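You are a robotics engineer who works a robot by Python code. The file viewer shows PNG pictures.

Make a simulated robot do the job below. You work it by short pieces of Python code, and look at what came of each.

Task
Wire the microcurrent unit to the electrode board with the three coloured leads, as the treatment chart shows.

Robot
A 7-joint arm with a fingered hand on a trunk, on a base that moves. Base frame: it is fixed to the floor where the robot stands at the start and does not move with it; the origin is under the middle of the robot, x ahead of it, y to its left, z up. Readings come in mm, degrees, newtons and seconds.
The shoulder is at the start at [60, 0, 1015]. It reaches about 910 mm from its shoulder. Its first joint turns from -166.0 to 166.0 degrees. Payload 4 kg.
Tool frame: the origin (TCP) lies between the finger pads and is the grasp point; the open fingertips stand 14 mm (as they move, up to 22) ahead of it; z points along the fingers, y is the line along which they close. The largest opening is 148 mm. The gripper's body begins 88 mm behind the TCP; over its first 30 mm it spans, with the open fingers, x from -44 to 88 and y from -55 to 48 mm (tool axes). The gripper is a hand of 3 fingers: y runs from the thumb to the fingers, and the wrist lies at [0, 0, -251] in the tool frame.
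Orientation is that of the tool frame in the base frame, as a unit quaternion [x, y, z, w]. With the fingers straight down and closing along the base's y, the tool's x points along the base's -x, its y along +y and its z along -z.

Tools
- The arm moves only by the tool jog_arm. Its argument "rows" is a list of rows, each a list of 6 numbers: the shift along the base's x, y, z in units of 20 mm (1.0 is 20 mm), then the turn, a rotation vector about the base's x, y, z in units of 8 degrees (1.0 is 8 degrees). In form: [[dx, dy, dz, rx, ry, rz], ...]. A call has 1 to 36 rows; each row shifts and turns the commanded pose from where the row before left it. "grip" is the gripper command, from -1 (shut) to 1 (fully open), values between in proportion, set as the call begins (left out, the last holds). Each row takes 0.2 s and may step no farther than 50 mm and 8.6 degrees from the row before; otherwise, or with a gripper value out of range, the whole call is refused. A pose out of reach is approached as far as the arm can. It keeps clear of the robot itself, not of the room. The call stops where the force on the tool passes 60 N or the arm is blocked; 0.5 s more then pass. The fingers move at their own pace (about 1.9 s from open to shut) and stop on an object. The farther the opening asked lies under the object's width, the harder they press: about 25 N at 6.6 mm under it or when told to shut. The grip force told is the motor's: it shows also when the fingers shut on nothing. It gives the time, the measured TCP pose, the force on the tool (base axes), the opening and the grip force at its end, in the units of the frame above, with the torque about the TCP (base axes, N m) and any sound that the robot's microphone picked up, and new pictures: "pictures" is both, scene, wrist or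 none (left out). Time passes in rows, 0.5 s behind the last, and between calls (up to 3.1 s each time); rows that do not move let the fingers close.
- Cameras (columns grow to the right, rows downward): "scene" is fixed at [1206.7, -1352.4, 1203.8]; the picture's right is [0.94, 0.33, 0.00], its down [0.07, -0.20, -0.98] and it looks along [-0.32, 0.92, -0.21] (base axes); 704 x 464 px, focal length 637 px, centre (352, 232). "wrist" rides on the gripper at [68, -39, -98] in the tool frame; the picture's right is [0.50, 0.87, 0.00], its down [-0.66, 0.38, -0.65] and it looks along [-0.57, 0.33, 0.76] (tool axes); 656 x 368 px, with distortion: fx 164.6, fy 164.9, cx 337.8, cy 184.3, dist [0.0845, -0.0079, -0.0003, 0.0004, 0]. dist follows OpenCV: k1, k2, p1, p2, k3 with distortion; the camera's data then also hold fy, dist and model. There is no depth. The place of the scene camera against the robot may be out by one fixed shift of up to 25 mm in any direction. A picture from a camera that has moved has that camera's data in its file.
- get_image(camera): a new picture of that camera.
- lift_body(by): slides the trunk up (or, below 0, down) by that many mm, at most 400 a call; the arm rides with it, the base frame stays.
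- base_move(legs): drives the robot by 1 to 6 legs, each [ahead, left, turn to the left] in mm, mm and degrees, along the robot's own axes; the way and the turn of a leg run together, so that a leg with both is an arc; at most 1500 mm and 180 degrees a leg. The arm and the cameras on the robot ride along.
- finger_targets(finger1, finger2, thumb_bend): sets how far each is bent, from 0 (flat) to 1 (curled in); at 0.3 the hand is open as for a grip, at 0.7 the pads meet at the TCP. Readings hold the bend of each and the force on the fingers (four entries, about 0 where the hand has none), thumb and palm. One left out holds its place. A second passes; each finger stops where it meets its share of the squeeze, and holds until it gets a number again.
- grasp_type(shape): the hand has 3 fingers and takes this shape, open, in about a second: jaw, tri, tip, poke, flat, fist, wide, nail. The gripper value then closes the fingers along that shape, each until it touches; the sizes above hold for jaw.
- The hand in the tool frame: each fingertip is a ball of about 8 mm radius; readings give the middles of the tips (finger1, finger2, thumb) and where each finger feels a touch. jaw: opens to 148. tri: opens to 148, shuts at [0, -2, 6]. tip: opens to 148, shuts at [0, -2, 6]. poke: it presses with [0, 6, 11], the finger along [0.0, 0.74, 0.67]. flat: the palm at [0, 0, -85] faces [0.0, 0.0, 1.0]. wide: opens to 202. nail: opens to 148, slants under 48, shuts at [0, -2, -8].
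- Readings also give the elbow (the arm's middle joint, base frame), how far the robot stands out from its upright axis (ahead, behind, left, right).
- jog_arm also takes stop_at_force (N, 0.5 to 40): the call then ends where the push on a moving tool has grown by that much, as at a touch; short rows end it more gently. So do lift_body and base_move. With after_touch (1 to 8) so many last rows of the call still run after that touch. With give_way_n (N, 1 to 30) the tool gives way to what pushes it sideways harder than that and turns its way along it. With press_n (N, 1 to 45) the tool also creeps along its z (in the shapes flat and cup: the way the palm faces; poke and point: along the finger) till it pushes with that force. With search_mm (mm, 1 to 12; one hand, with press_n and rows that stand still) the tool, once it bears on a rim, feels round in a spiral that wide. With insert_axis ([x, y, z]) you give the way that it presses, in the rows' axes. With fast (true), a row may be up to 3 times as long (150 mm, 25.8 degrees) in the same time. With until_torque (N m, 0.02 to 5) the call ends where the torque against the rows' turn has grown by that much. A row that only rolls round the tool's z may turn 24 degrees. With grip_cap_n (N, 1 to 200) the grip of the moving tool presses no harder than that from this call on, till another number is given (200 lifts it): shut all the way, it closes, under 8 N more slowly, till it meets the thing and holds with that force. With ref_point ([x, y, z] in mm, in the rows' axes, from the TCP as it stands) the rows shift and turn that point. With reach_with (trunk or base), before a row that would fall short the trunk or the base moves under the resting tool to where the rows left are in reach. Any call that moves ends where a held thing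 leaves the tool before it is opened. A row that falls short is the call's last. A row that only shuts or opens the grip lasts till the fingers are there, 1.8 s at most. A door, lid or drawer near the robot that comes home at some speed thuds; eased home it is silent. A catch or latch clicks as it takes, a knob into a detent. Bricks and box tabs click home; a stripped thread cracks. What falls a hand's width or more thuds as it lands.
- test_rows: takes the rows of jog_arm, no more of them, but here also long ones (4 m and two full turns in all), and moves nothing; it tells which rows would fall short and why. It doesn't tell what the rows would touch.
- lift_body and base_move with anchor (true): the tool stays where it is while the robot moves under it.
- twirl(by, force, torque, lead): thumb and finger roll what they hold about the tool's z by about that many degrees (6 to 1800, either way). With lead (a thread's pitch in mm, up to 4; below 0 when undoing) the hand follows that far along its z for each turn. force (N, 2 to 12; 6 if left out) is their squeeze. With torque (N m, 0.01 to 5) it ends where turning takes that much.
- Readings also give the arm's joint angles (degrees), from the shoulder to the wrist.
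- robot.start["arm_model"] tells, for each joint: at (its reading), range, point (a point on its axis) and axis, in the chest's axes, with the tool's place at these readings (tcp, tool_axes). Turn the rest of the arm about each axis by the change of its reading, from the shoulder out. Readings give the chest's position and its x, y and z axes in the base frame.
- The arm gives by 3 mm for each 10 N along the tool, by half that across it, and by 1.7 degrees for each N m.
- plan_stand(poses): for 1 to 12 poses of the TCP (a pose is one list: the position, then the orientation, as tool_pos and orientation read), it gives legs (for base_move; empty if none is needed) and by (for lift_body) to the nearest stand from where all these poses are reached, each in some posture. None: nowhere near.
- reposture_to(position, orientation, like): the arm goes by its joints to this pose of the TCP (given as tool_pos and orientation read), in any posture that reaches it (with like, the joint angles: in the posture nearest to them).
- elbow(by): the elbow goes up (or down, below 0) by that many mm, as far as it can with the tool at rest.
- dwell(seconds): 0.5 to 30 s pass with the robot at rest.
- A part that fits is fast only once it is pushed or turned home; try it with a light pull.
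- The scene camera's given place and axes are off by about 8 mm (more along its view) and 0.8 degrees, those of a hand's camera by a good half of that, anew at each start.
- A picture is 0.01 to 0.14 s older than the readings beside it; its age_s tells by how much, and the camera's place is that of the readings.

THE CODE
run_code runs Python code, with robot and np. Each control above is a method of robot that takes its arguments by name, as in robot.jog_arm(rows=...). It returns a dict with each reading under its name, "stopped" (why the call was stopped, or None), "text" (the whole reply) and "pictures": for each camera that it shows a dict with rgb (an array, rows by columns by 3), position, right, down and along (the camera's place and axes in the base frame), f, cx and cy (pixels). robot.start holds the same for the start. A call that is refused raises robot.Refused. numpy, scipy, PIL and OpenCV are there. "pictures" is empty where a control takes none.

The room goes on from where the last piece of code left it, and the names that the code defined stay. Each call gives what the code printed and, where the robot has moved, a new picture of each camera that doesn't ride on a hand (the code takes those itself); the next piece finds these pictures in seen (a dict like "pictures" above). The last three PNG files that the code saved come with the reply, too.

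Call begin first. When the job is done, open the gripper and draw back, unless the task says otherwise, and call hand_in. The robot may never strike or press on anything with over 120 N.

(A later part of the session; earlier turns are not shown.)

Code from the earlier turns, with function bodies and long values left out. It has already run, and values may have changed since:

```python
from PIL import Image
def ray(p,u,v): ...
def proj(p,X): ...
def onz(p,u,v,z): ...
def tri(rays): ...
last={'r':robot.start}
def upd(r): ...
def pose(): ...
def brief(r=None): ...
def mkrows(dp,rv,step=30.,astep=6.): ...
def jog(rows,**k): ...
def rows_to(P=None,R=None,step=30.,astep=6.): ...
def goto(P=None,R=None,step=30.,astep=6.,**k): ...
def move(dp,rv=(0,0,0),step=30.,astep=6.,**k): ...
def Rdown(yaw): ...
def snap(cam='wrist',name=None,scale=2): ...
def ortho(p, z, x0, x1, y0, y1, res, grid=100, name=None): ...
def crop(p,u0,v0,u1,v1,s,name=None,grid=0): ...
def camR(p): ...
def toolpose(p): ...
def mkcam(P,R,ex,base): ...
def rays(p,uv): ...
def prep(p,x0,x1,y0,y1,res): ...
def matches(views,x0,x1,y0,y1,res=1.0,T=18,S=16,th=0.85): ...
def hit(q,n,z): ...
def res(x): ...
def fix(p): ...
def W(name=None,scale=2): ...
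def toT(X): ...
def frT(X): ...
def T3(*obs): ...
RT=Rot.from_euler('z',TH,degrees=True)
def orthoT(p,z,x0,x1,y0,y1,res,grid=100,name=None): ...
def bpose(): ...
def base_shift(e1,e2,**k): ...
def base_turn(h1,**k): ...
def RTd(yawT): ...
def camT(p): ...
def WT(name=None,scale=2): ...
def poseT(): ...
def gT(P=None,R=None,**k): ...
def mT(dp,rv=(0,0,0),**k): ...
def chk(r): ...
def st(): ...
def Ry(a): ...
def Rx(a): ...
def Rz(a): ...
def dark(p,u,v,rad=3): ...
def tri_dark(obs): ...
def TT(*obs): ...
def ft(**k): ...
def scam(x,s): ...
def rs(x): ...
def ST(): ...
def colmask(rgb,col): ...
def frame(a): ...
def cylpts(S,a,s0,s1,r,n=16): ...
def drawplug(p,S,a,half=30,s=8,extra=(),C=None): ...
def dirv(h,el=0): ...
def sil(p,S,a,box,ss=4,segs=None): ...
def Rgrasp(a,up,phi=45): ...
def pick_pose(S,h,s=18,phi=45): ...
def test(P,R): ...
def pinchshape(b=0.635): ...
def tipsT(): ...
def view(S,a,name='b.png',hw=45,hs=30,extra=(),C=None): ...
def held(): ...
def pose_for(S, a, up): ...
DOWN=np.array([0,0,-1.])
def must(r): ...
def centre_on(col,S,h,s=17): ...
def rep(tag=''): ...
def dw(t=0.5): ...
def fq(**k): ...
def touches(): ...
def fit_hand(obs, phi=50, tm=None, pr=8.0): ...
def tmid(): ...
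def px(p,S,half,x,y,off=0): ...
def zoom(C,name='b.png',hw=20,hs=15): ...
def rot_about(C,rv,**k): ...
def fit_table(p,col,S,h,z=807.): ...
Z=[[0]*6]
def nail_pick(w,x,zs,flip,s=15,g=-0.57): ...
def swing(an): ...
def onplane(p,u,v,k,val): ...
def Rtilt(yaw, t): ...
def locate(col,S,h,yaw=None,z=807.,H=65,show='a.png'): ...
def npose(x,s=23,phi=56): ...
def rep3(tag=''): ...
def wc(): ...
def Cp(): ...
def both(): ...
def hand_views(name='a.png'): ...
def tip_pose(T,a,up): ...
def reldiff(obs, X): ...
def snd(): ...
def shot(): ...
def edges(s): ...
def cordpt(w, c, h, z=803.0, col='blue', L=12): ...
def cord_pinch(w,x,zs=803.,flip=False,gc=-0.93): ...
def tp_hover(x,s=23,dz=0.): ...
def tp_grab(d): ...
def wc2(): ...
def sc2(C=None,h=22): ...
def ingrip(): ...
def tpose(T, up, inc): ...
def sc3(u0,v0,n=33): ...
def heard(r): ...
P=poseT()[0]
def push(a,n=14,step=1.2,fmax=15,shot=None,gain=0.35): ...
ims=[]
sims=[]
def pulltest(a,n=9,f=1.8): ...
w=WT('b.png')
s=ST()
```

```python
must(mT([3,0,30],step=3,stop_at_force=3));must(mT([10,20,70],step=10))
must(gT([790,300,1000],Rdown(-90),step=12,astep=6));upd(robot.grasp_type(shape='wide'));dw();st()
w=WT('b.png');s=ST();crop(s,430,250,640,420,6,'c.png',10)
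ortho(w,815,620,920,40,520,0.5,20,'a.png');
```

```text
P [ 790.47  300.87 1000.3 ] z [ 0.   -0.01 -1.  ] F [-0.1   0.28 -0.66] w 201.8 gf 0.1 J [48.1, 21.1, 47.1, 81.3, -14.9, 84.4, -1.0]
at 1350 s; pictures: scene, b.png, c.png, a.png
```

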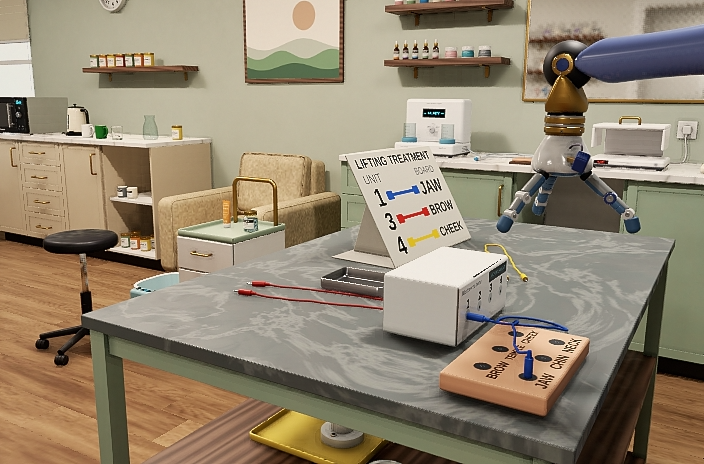

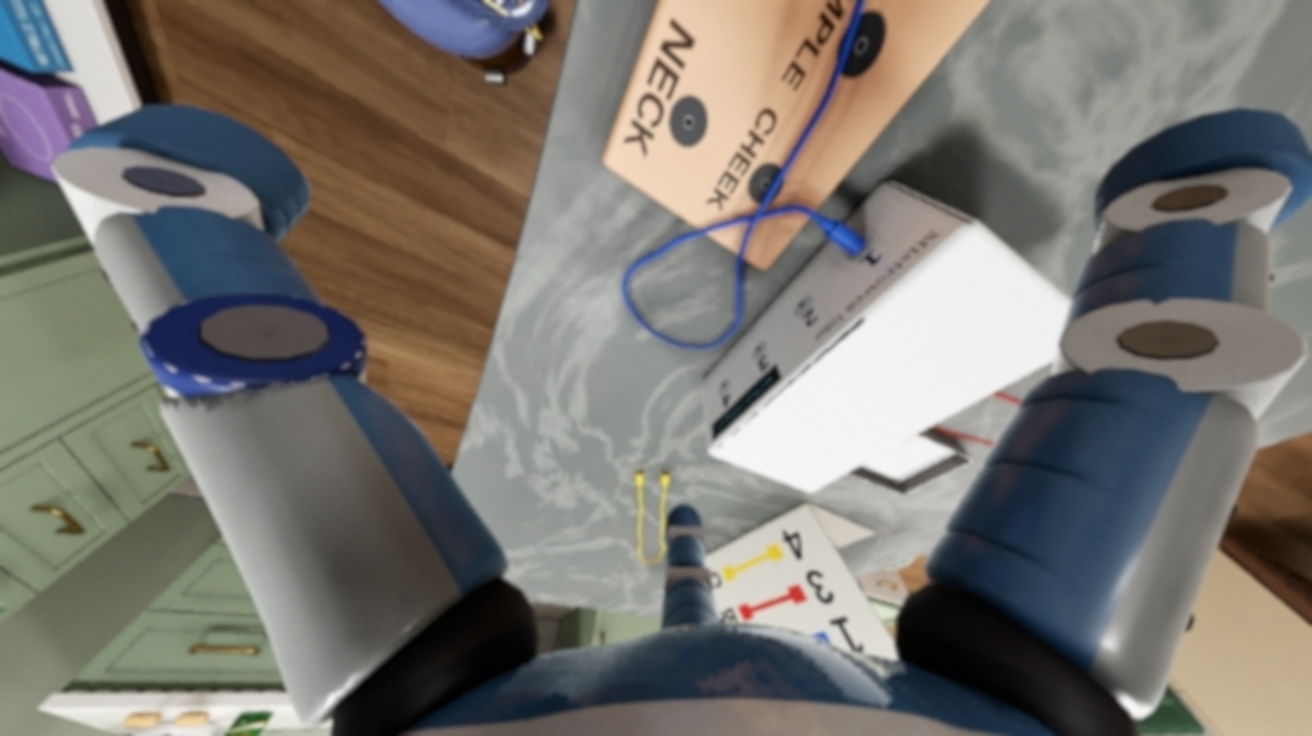

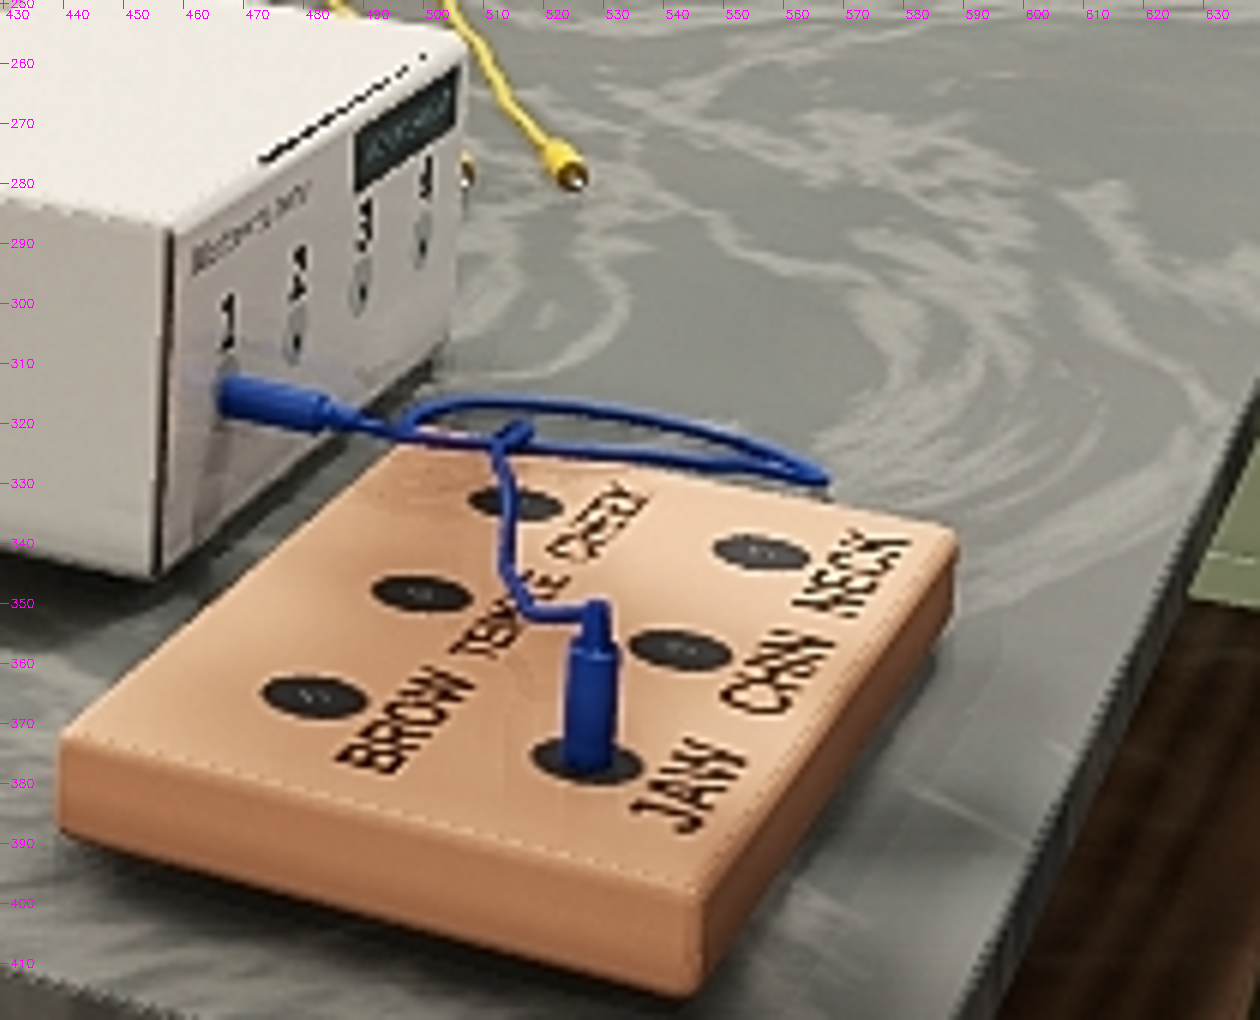

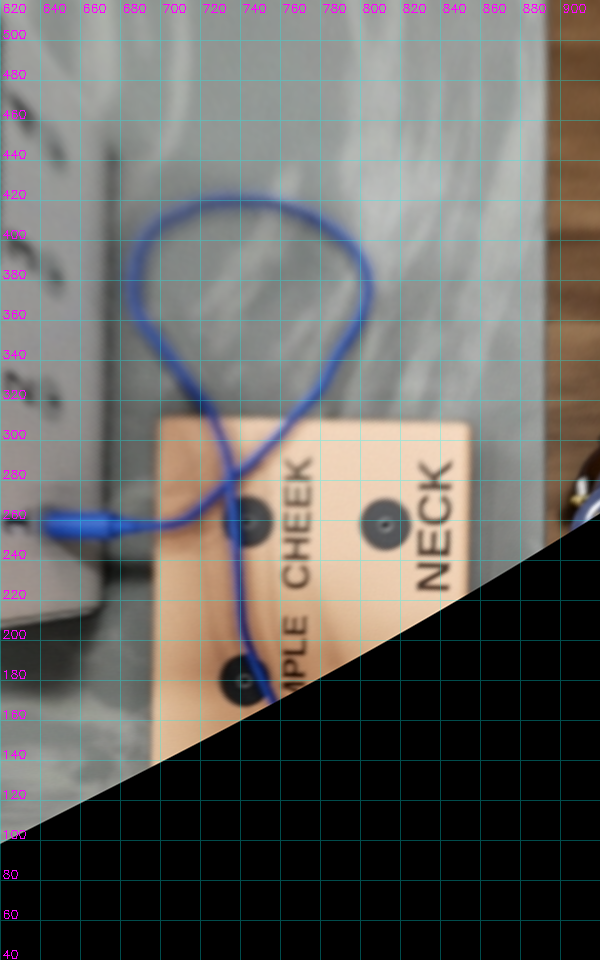

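```python
s=ST();w=WT()
for pw,ps in [((428,12),(514,346)),((412,55),(514,336))]:
    print(onz(w,*pw,850),onz(s,*ps,850))
upd(robot.grasp_type(shape='nail'));jog(Z*10,grip=-0.45,grip_cap_n=4)
must(gT([770,172,900],Rdown(-70),step=10,astep=6));dw()
w=WT('b.png');s=ST();crop(s,460,290,600,400,8,'c.png',10);ortho(w,853,700,850,90,260,0.25,10,'a.png');
```

```text
[761.09 183.65 850.  ] [774.94 158.16 850.  ]
[749.55 213.34 850.  ] [762.92 197.52 850.  ]
at 1360 s; pictures: scene, b.png, c.png, a.png
```

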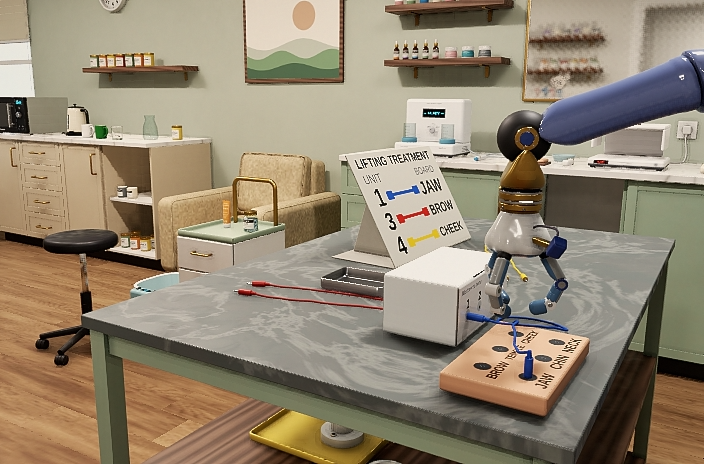

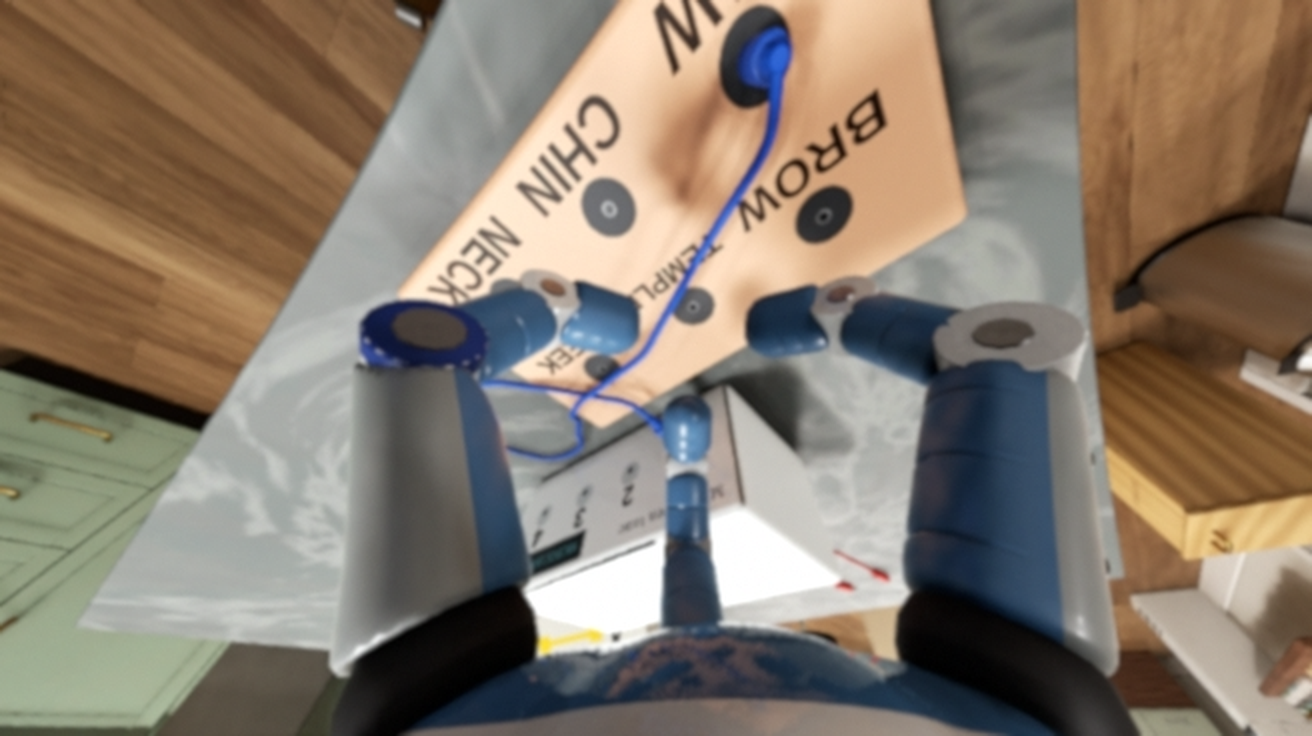

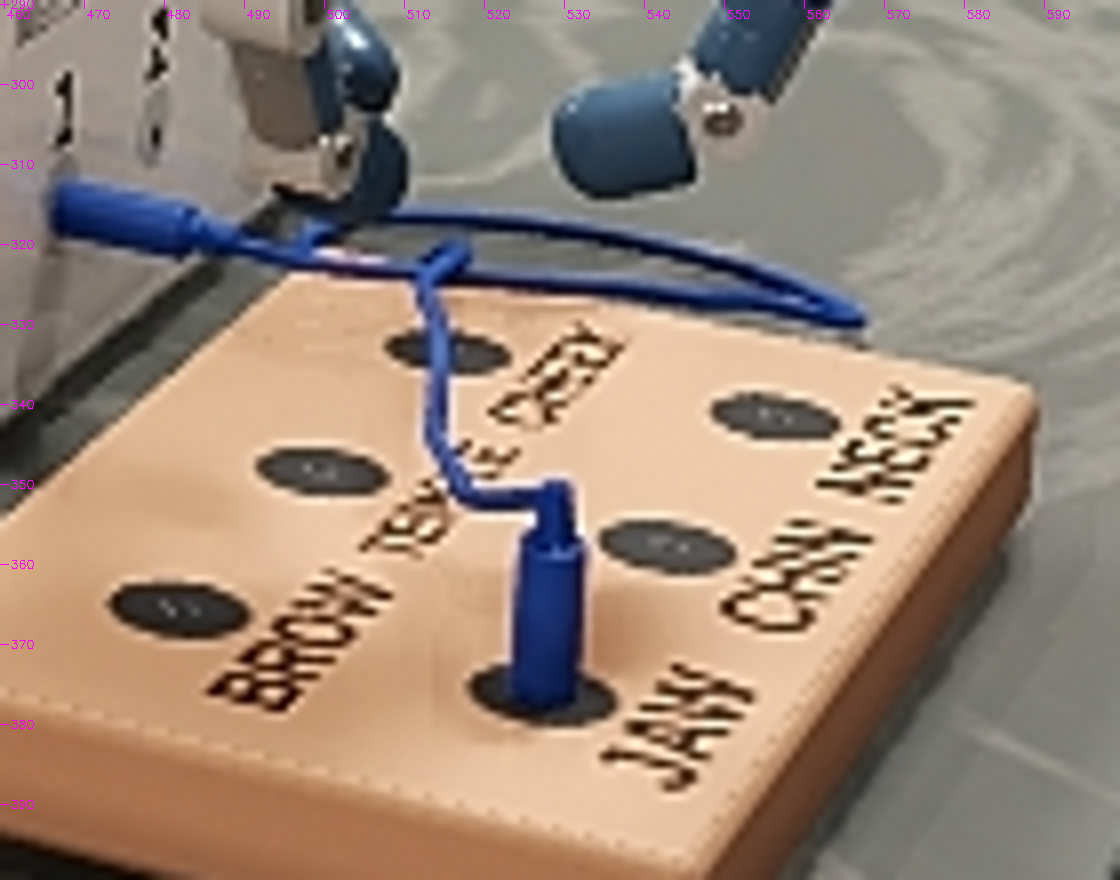

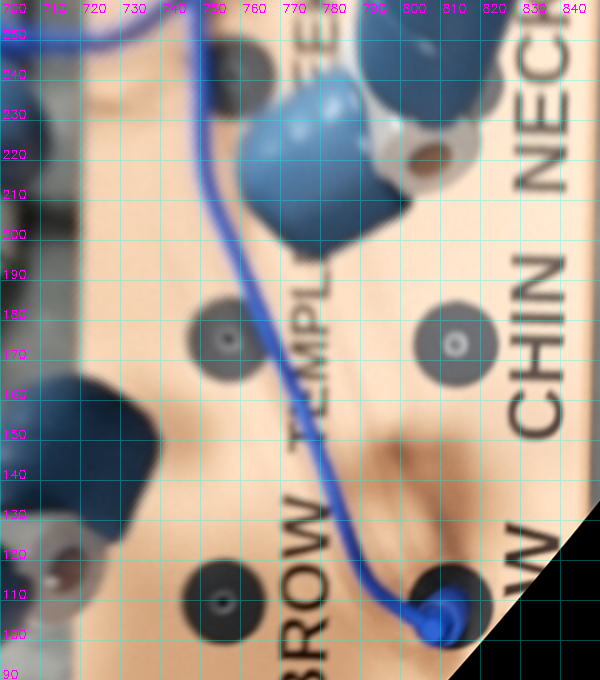

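```python
must(gT([764,171,860],Rdown(-68),step=8))
r=mT([0,0,-26],step=2,stop_at_force=2);rep3()
must(jog(Z*8,grip=-1,grip_cap_n=3));rep3();s0=ST()
must(mT([5,0,25],step=5));s1=ST();w=WT('b.png')
Image.fromarray(np.hstack([crop(q,460,280,600,400,5,None,10) for q in (s0,s1)])).save('a.png')
```

```text
z 832.8999999999999 F [ 0.06 -0.29  0.  ] tips [[24.5, 13.5, -7.9], [-24.4, 14.1, -8.3], [-0.1, -28.8, -8.4]] ff [0.0, 0.0, 0.0] 0.1 touch None w 40.7 0.0
 z 832.9999999999999 F [-0.03 -0.13 -0.18] tips [[7.3, 4.6, -6.8], [-6.6, 4.7, -6.8], [0.0, -8.3, -7.5]] ff [0.0, 0.0, 0.0] 0.0 touch None w 0.1 3.0
at 1370 s; pictures: scene, b.png, a.png
```

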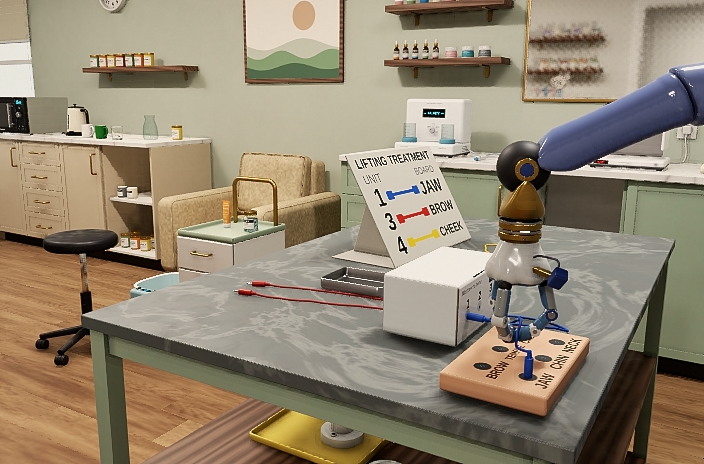

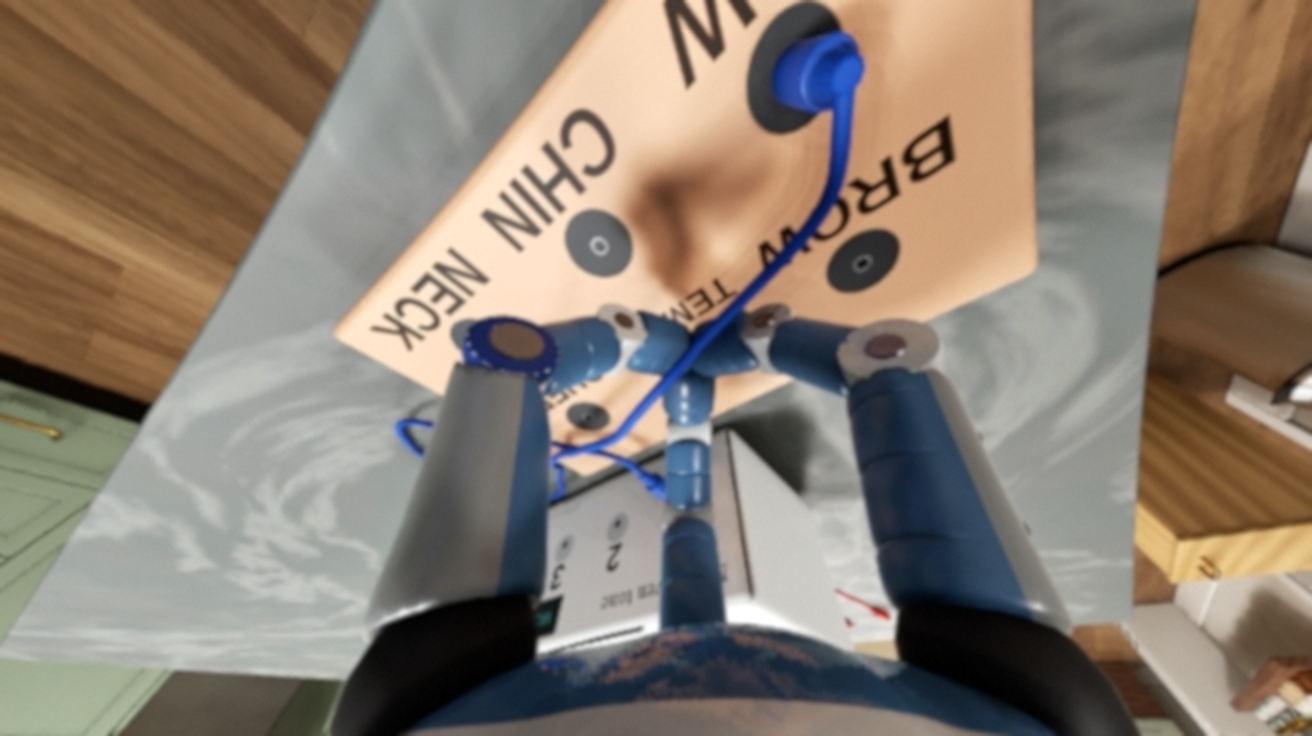

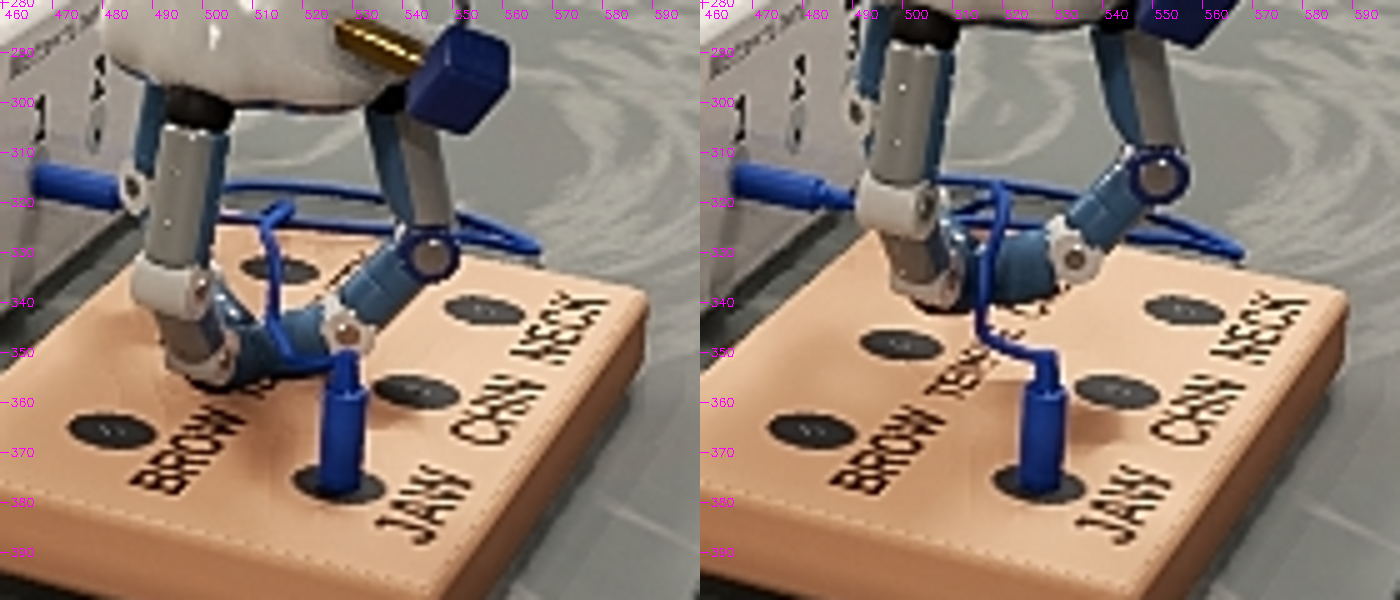

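```python
must(gT([830,215,868],Rdown(-85),step=5,astep=3,stop_at_force=3));s0=ST()
must(gT([885,255,860],Rdown(-90),step=5,astep=3,stop_at_force=3));s1=ST()
must(gT([885,270,838],Rdown(-85),step=5,astep=3,stop_at_force=3));s2=ST()
must(jog(Z*6,grip=-0.3));dw(0.5);s3=ST();w=WT('b.png')
Image.fromarray(np.vstack([np.hstack([crop(q,460,280,660,400,3,None,20) for q in qq]) for qq in ((s0,s1),(s2,s3))])).save('a.png')
```

```text
at 1381 s; pictures: scene, b.png, a.png
```

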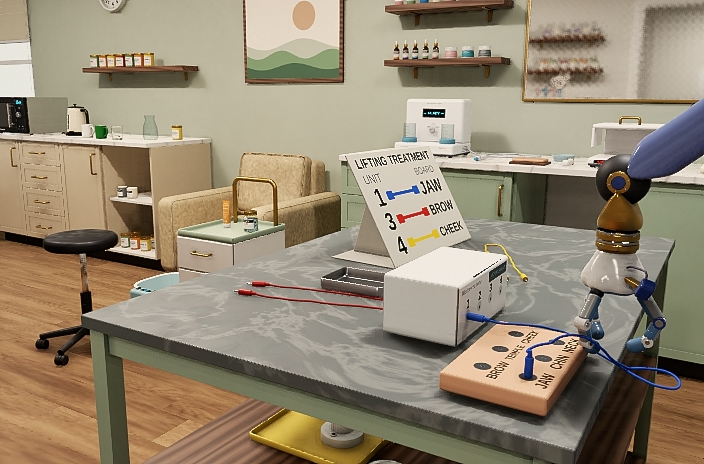

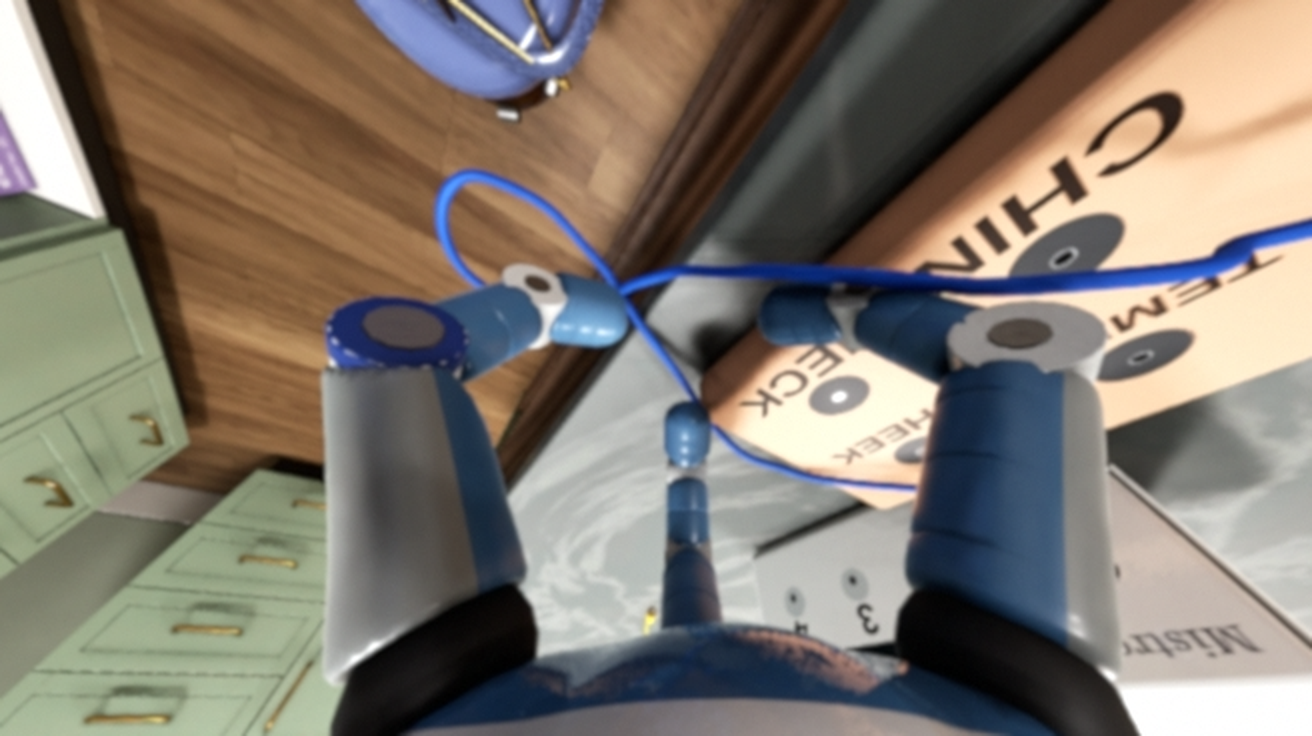

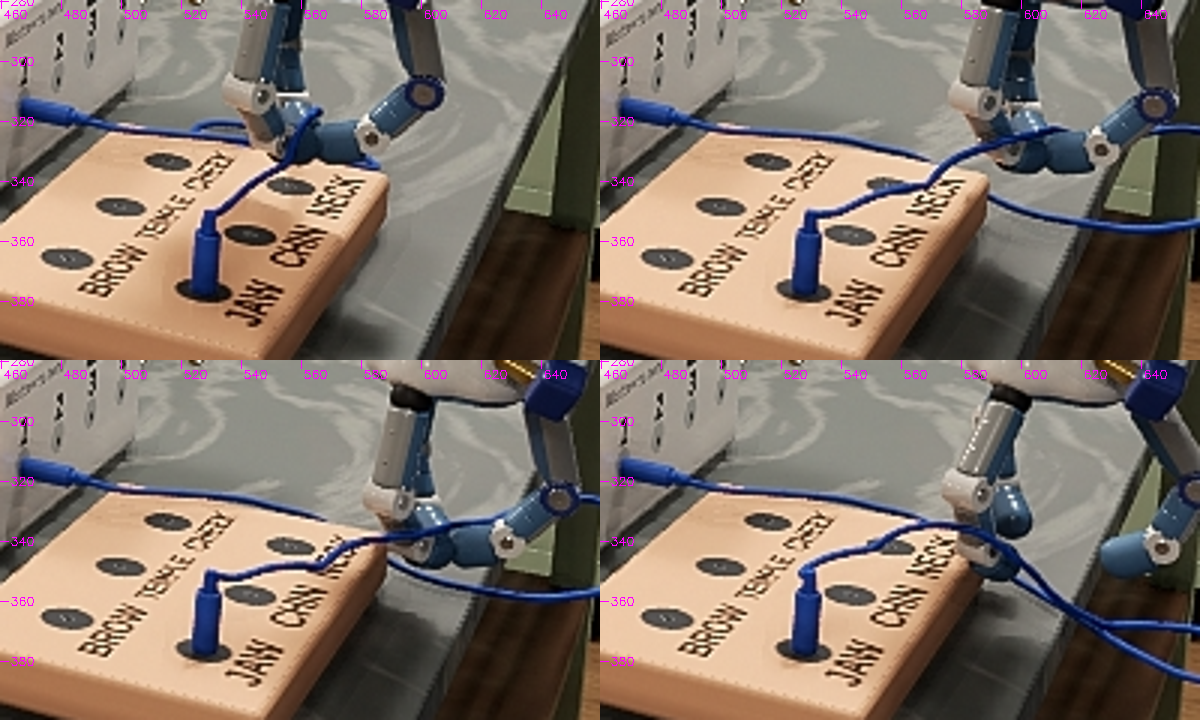

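```python
must(mT([0,35,0],step=4,stop_at_force=3));s0=ST()
must(mT([0,15,40],step=5,stop_at_force=3));s1=ST()
must(mT([-20,0,70],step=10));upd(robot.grasp_type(shape='wide'));dw();s2=ST();w=WT('b.png')
Image.fromarray(np.hstack([crop(q,460,260,700,420,2,None,20) for q in (s0,s1,s2)])).save('a.png')
```

```text
at 1389 s; pictures: scene, b.png, a.png
```

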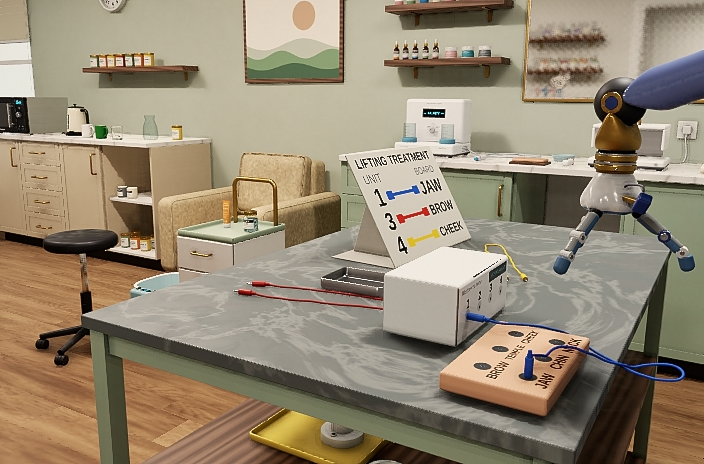

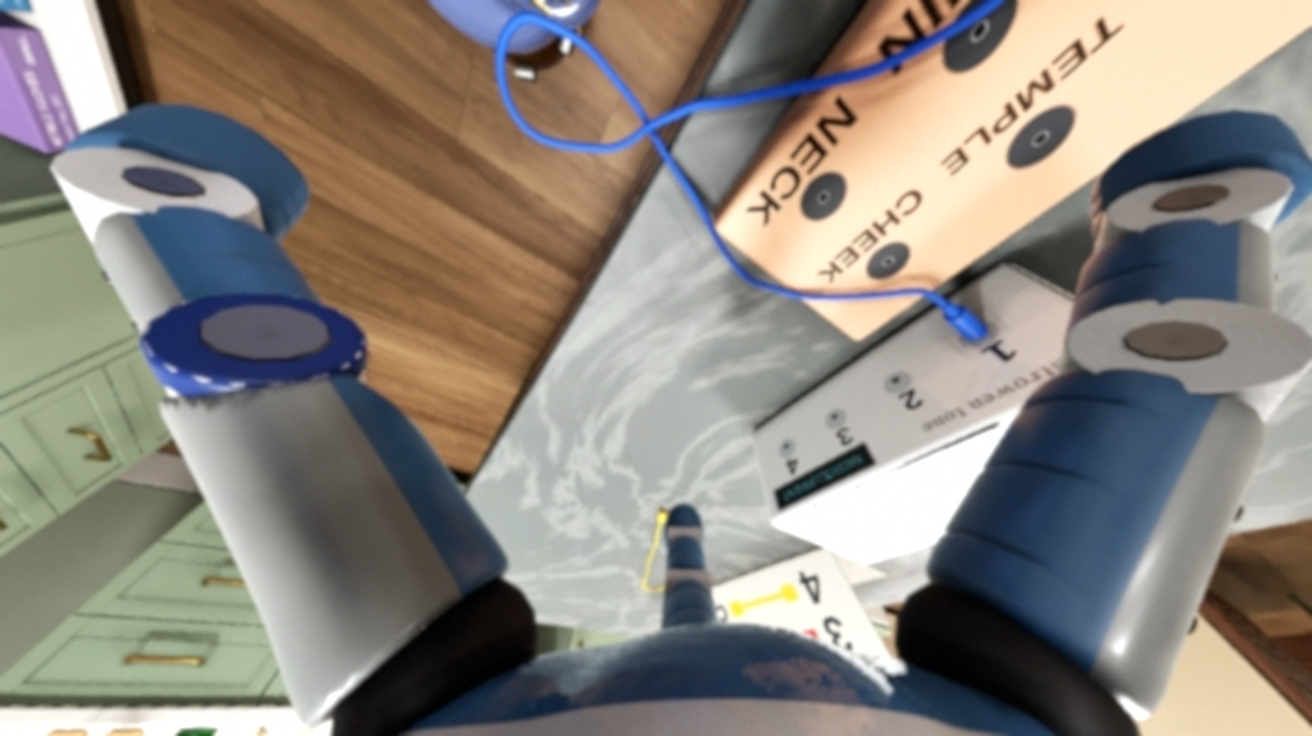

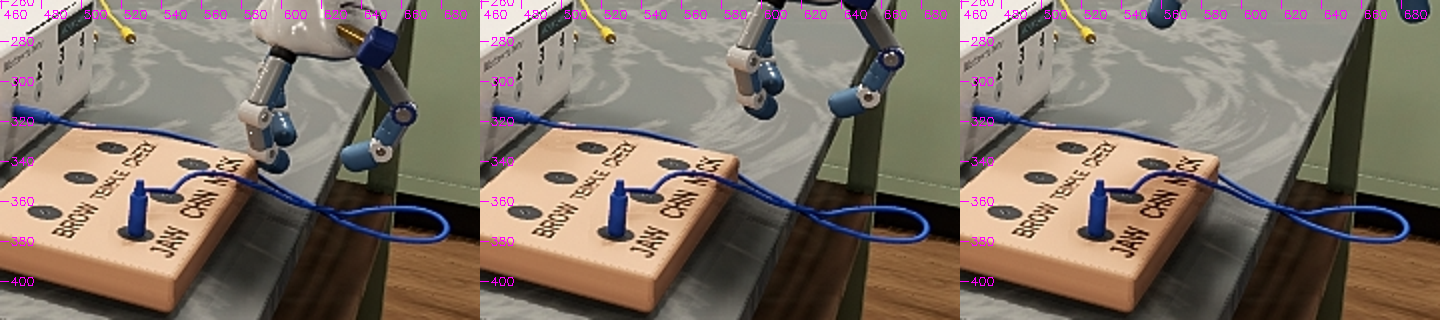

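```python
must(gT([800,340,1000],Rdown(-150),step=12,astep=6))
r=upd(robot.reposture_to(position=[float(v) for v in frT([800,300,1000])],orientation=[float(v) for v in (RT*Rdown(-150)).as_quat()],like=[10,15,0,85,0,80,50]));st()
base_shift(1262,700)
r=upd(robot.lift_body(by=60,anchor=True));print(r['trunk travel left (down, up)'],r['chest position'])
must(gT([630,720,940],Rdown(-152),step=12,astep=6));dw();st()
w=WT('b.png');ortho(w,805,400,800,560,1060,0.5,20,'a.png');
```

```text
P [ 799.84  299.59 1000.  ] z [-0.  0. -1.] F [-0.31 -0.47  0.  ] w 201.4 gf 0.1 J [14.4, 14.1, 1.0, 84.4, -0.3, 81.5, 47.2]
base (array([1260.9 ,  694.07]), np.float64(180.59793052664205)) None [612.0, 324.0, 318.0, 303.0]
[-440.0, 150.0] [1742.0, -12.9, 1004.1]
P [628.66 722.54 940.2 ] z [-0. -0. -1.] F [-0.4  -0.1  -0.01] w 201.4 gf 0.1 J [4.6, 41.1, 2.1, 63.1, -1.5, 75.7, 60.1]
at 1402 s; pictures: scene, b.png, a.png
```

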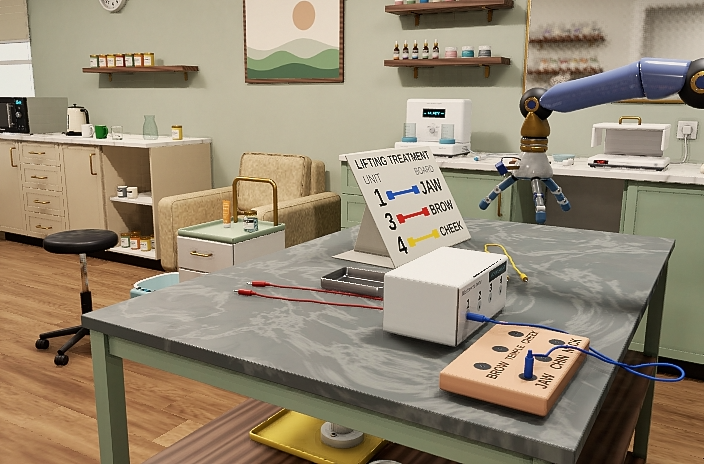

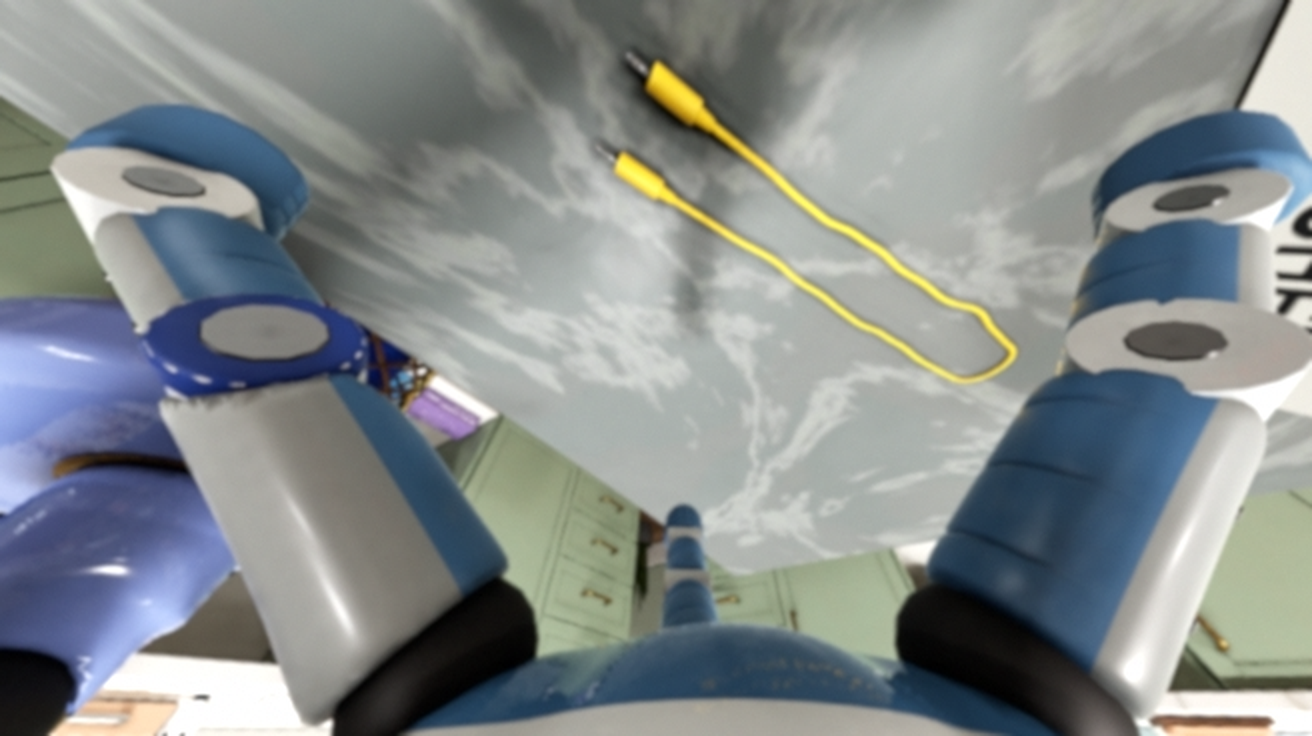

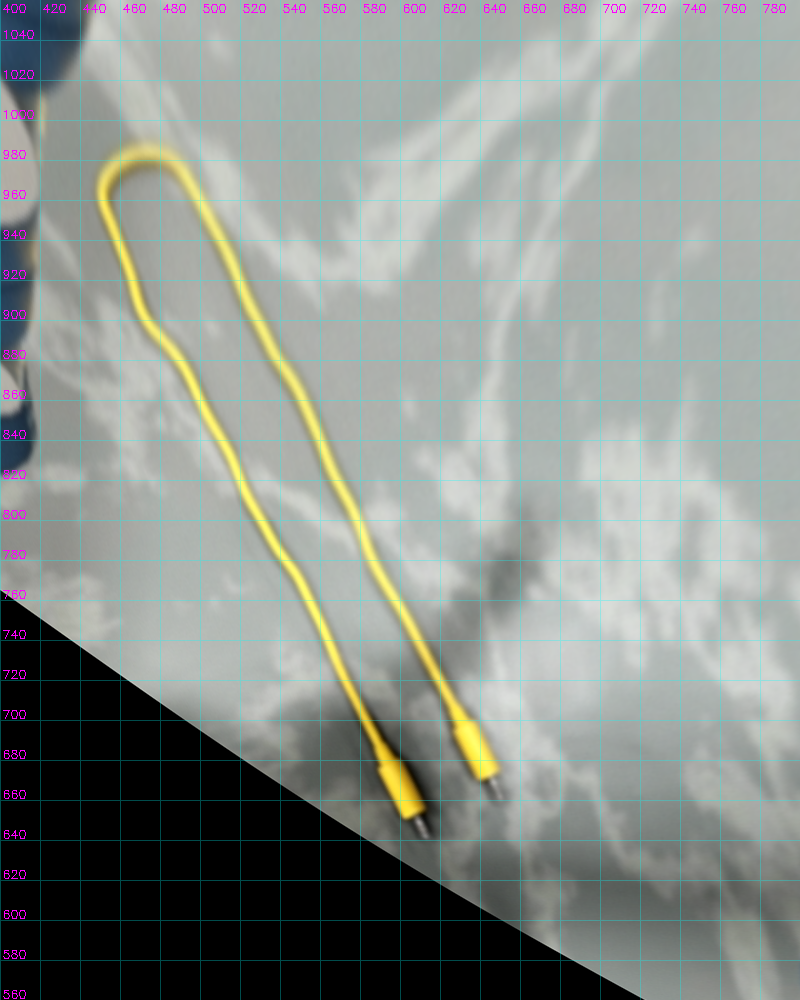

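```python
x=locate('yellow',(644,672),-62,yaw=-152)
Pp,Rp=npose(x,s=20);test(Pp,Rp)
w,d=tp_hover(x,s=20)
```

```text
plug [643.15 671.52 -63.44]
every row is in reach
fingertips at the last pose, as now bent (base frame): [[1027.0, 129.0, 783.0], [1211.0, 178.0, 783.0], [1153.0, 23.0, 876.0]]
P [639.29 680.74 822.2 ] z [ 0.25 -0.5  -0.83] F [-0.06 -0.35 -0.03] w 23.5 gf 0.0 J [15.5, 65.2, 12.1, 46.9, 16.4, 88.8, 52.2]
d [ -0.42  -1.8  -18.05]
at 1414 s; pictures: scene, a.png, b.png
```

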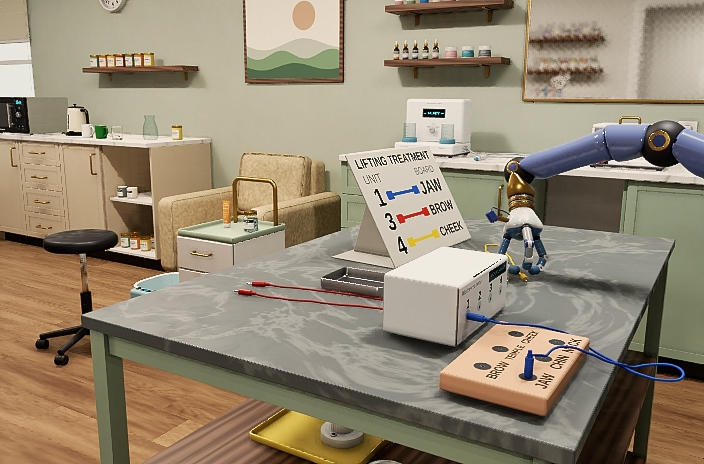

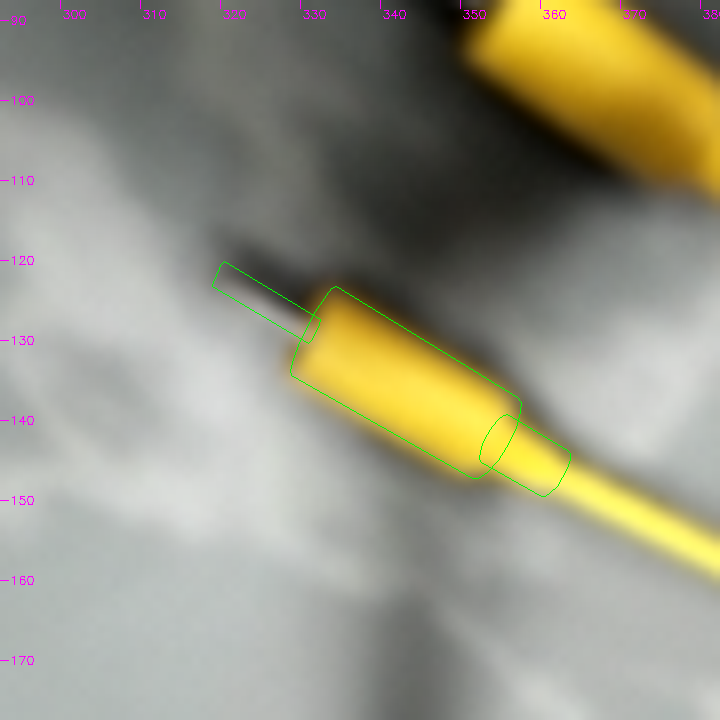

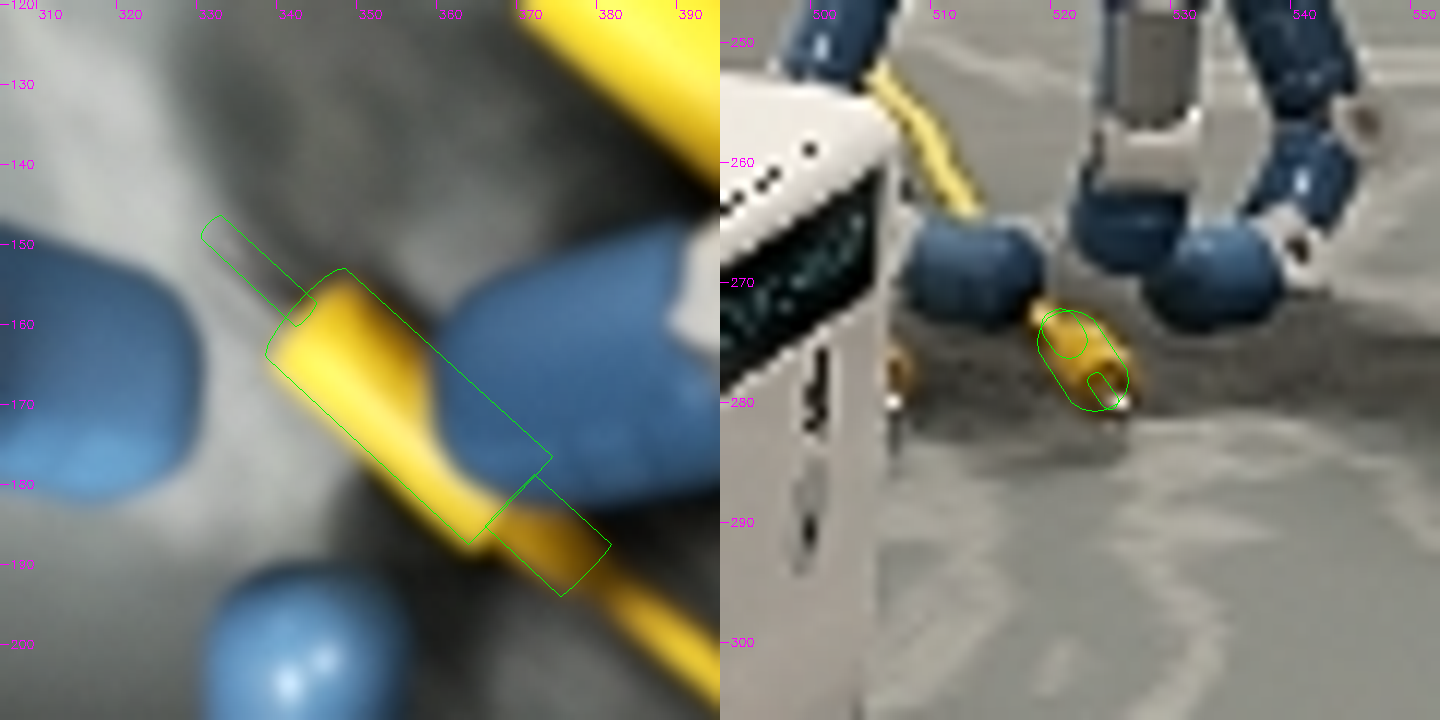

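```python
def tp_grab(d):
    global ims
    must(mT([d[0],d[1],0],step=2));mT([0,0,-22],step=1,stop_at_force=2.5);rep3('touch')
    for g in (-0.78,-0.86,-0.93):
        jog(Z*3,grip=g,grip_cap_n=8);rep3(g)
    ims=[];wc2()
    for i in range(3): must(mT([0,0,5],step=2.5))
    rep3('lift');wc2()
    jog(Z*3,grip=-1,grip_cap_n=11);dw(1);rep3(11);wc2()
    must(mT([0,0,15],step=5));rep3('up');wc2()
    Image.fromarray(np.hstack(ims)).save('a.png')
tp_grab([-1,-1.6])
```

```text
! stopped in row 16: the force on the tool changed by as much as was asked; the commanded pose now lies on the row's line, as far along as the tool got
touch z 807.5999999999999 F [-1.54  1.    1.  ] tips [[16.4, 9.6, -7.9], [-16.6, 10.5, -8.3], [0.0, -20.4, -7.8]] ff [0.4, 1.0, 0.1] 0.0 touch [[36.7, 23.7, -9.2], [-17.9, 16.1, -1.1], None] w 23.4 0.1
-0.78 z 807.3999999999999 F [0.07 0.   0.43] tips [[13.8, 7.3, -7.7], [-13.7, 8.9, -8.0], [0.1, -16.0, -8.3]] ff [0.3, 0.4, 0.0] 0.0 touch [None, [-31.4, 24.5, -7.1], None] w 15.9 0.0
-0.86 z 807.0999999999999 F [-0.18  0.11 -0.02] tips [[11.8, 3.2, -8.5], [-12.9, 4.8, -8.7], [-0.1, -10.9, -11.2]] ff [5.4, 5.3, 0.0] 0.5 touch [[5.2, 5.2, -3.0], [-5.8, 6.4, -2.0], [0.3, -5.4, -4.5]] w 12.9 8.3
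-0.93 z 807.0999999999999 F [-0.35  0.29  0.  ] tips [[11.5, 5.3, -9.2], [-12.9, 4.8, -8.7], [-0.1, -10.9, -11.2]] ff [6.1, 6.1, 0.1] 0.7 touch [[5.2, 6.0, -2.6], [-5.9, 5.8, -3.8], [-0.4, -4.6, -2.9]] w 12.3 7.8
lift z 822.9999999999999 F [ 0.45 -0.21 -0.6 ] tips [[11.5, 5.3, -9.2], [-13.3, 4.9, -9.0], [0.1, -11.3, -10.5]] ff [6.7, 6.5, 0.0] 0.5 touch [[4.8, 5.7, -3.1], [-6.3, 6.7, -3.1], [0.0, -6.4, -3.1]] w 12.4 8.0
11 z 822.8999999999999 F [ 0.15 -0.15 -0.23] tips [[11.8, 4.6, -9.8], [-12.9, 4.3, -9.4], [0.1, -9.8, -10.8]] ff [7.9, 8.2, 0.1] 1.5 touch [[4.8, 6.0, -2.9], [-5.8, 5.9, -2.6], [0.1, -4.0, -3.6]] w 12.0 11.4
up z 838.2999999999998 F [ 0.27  0.16 -0.3 ] tips [[12.1, 5.2, -9.3], [-12.0, 3.5, -9.2], [0.1, -9.8, -10.8]] ff [8.5, 8.3, 0.1] 1.6 touch [[5.5, 6.3, -4.0], [-6.1, 5.5, -3.3], [0.6, -3.6, -3.2]] w 12.0 10.4
at 1427 s; pictures: scene, a.png
```

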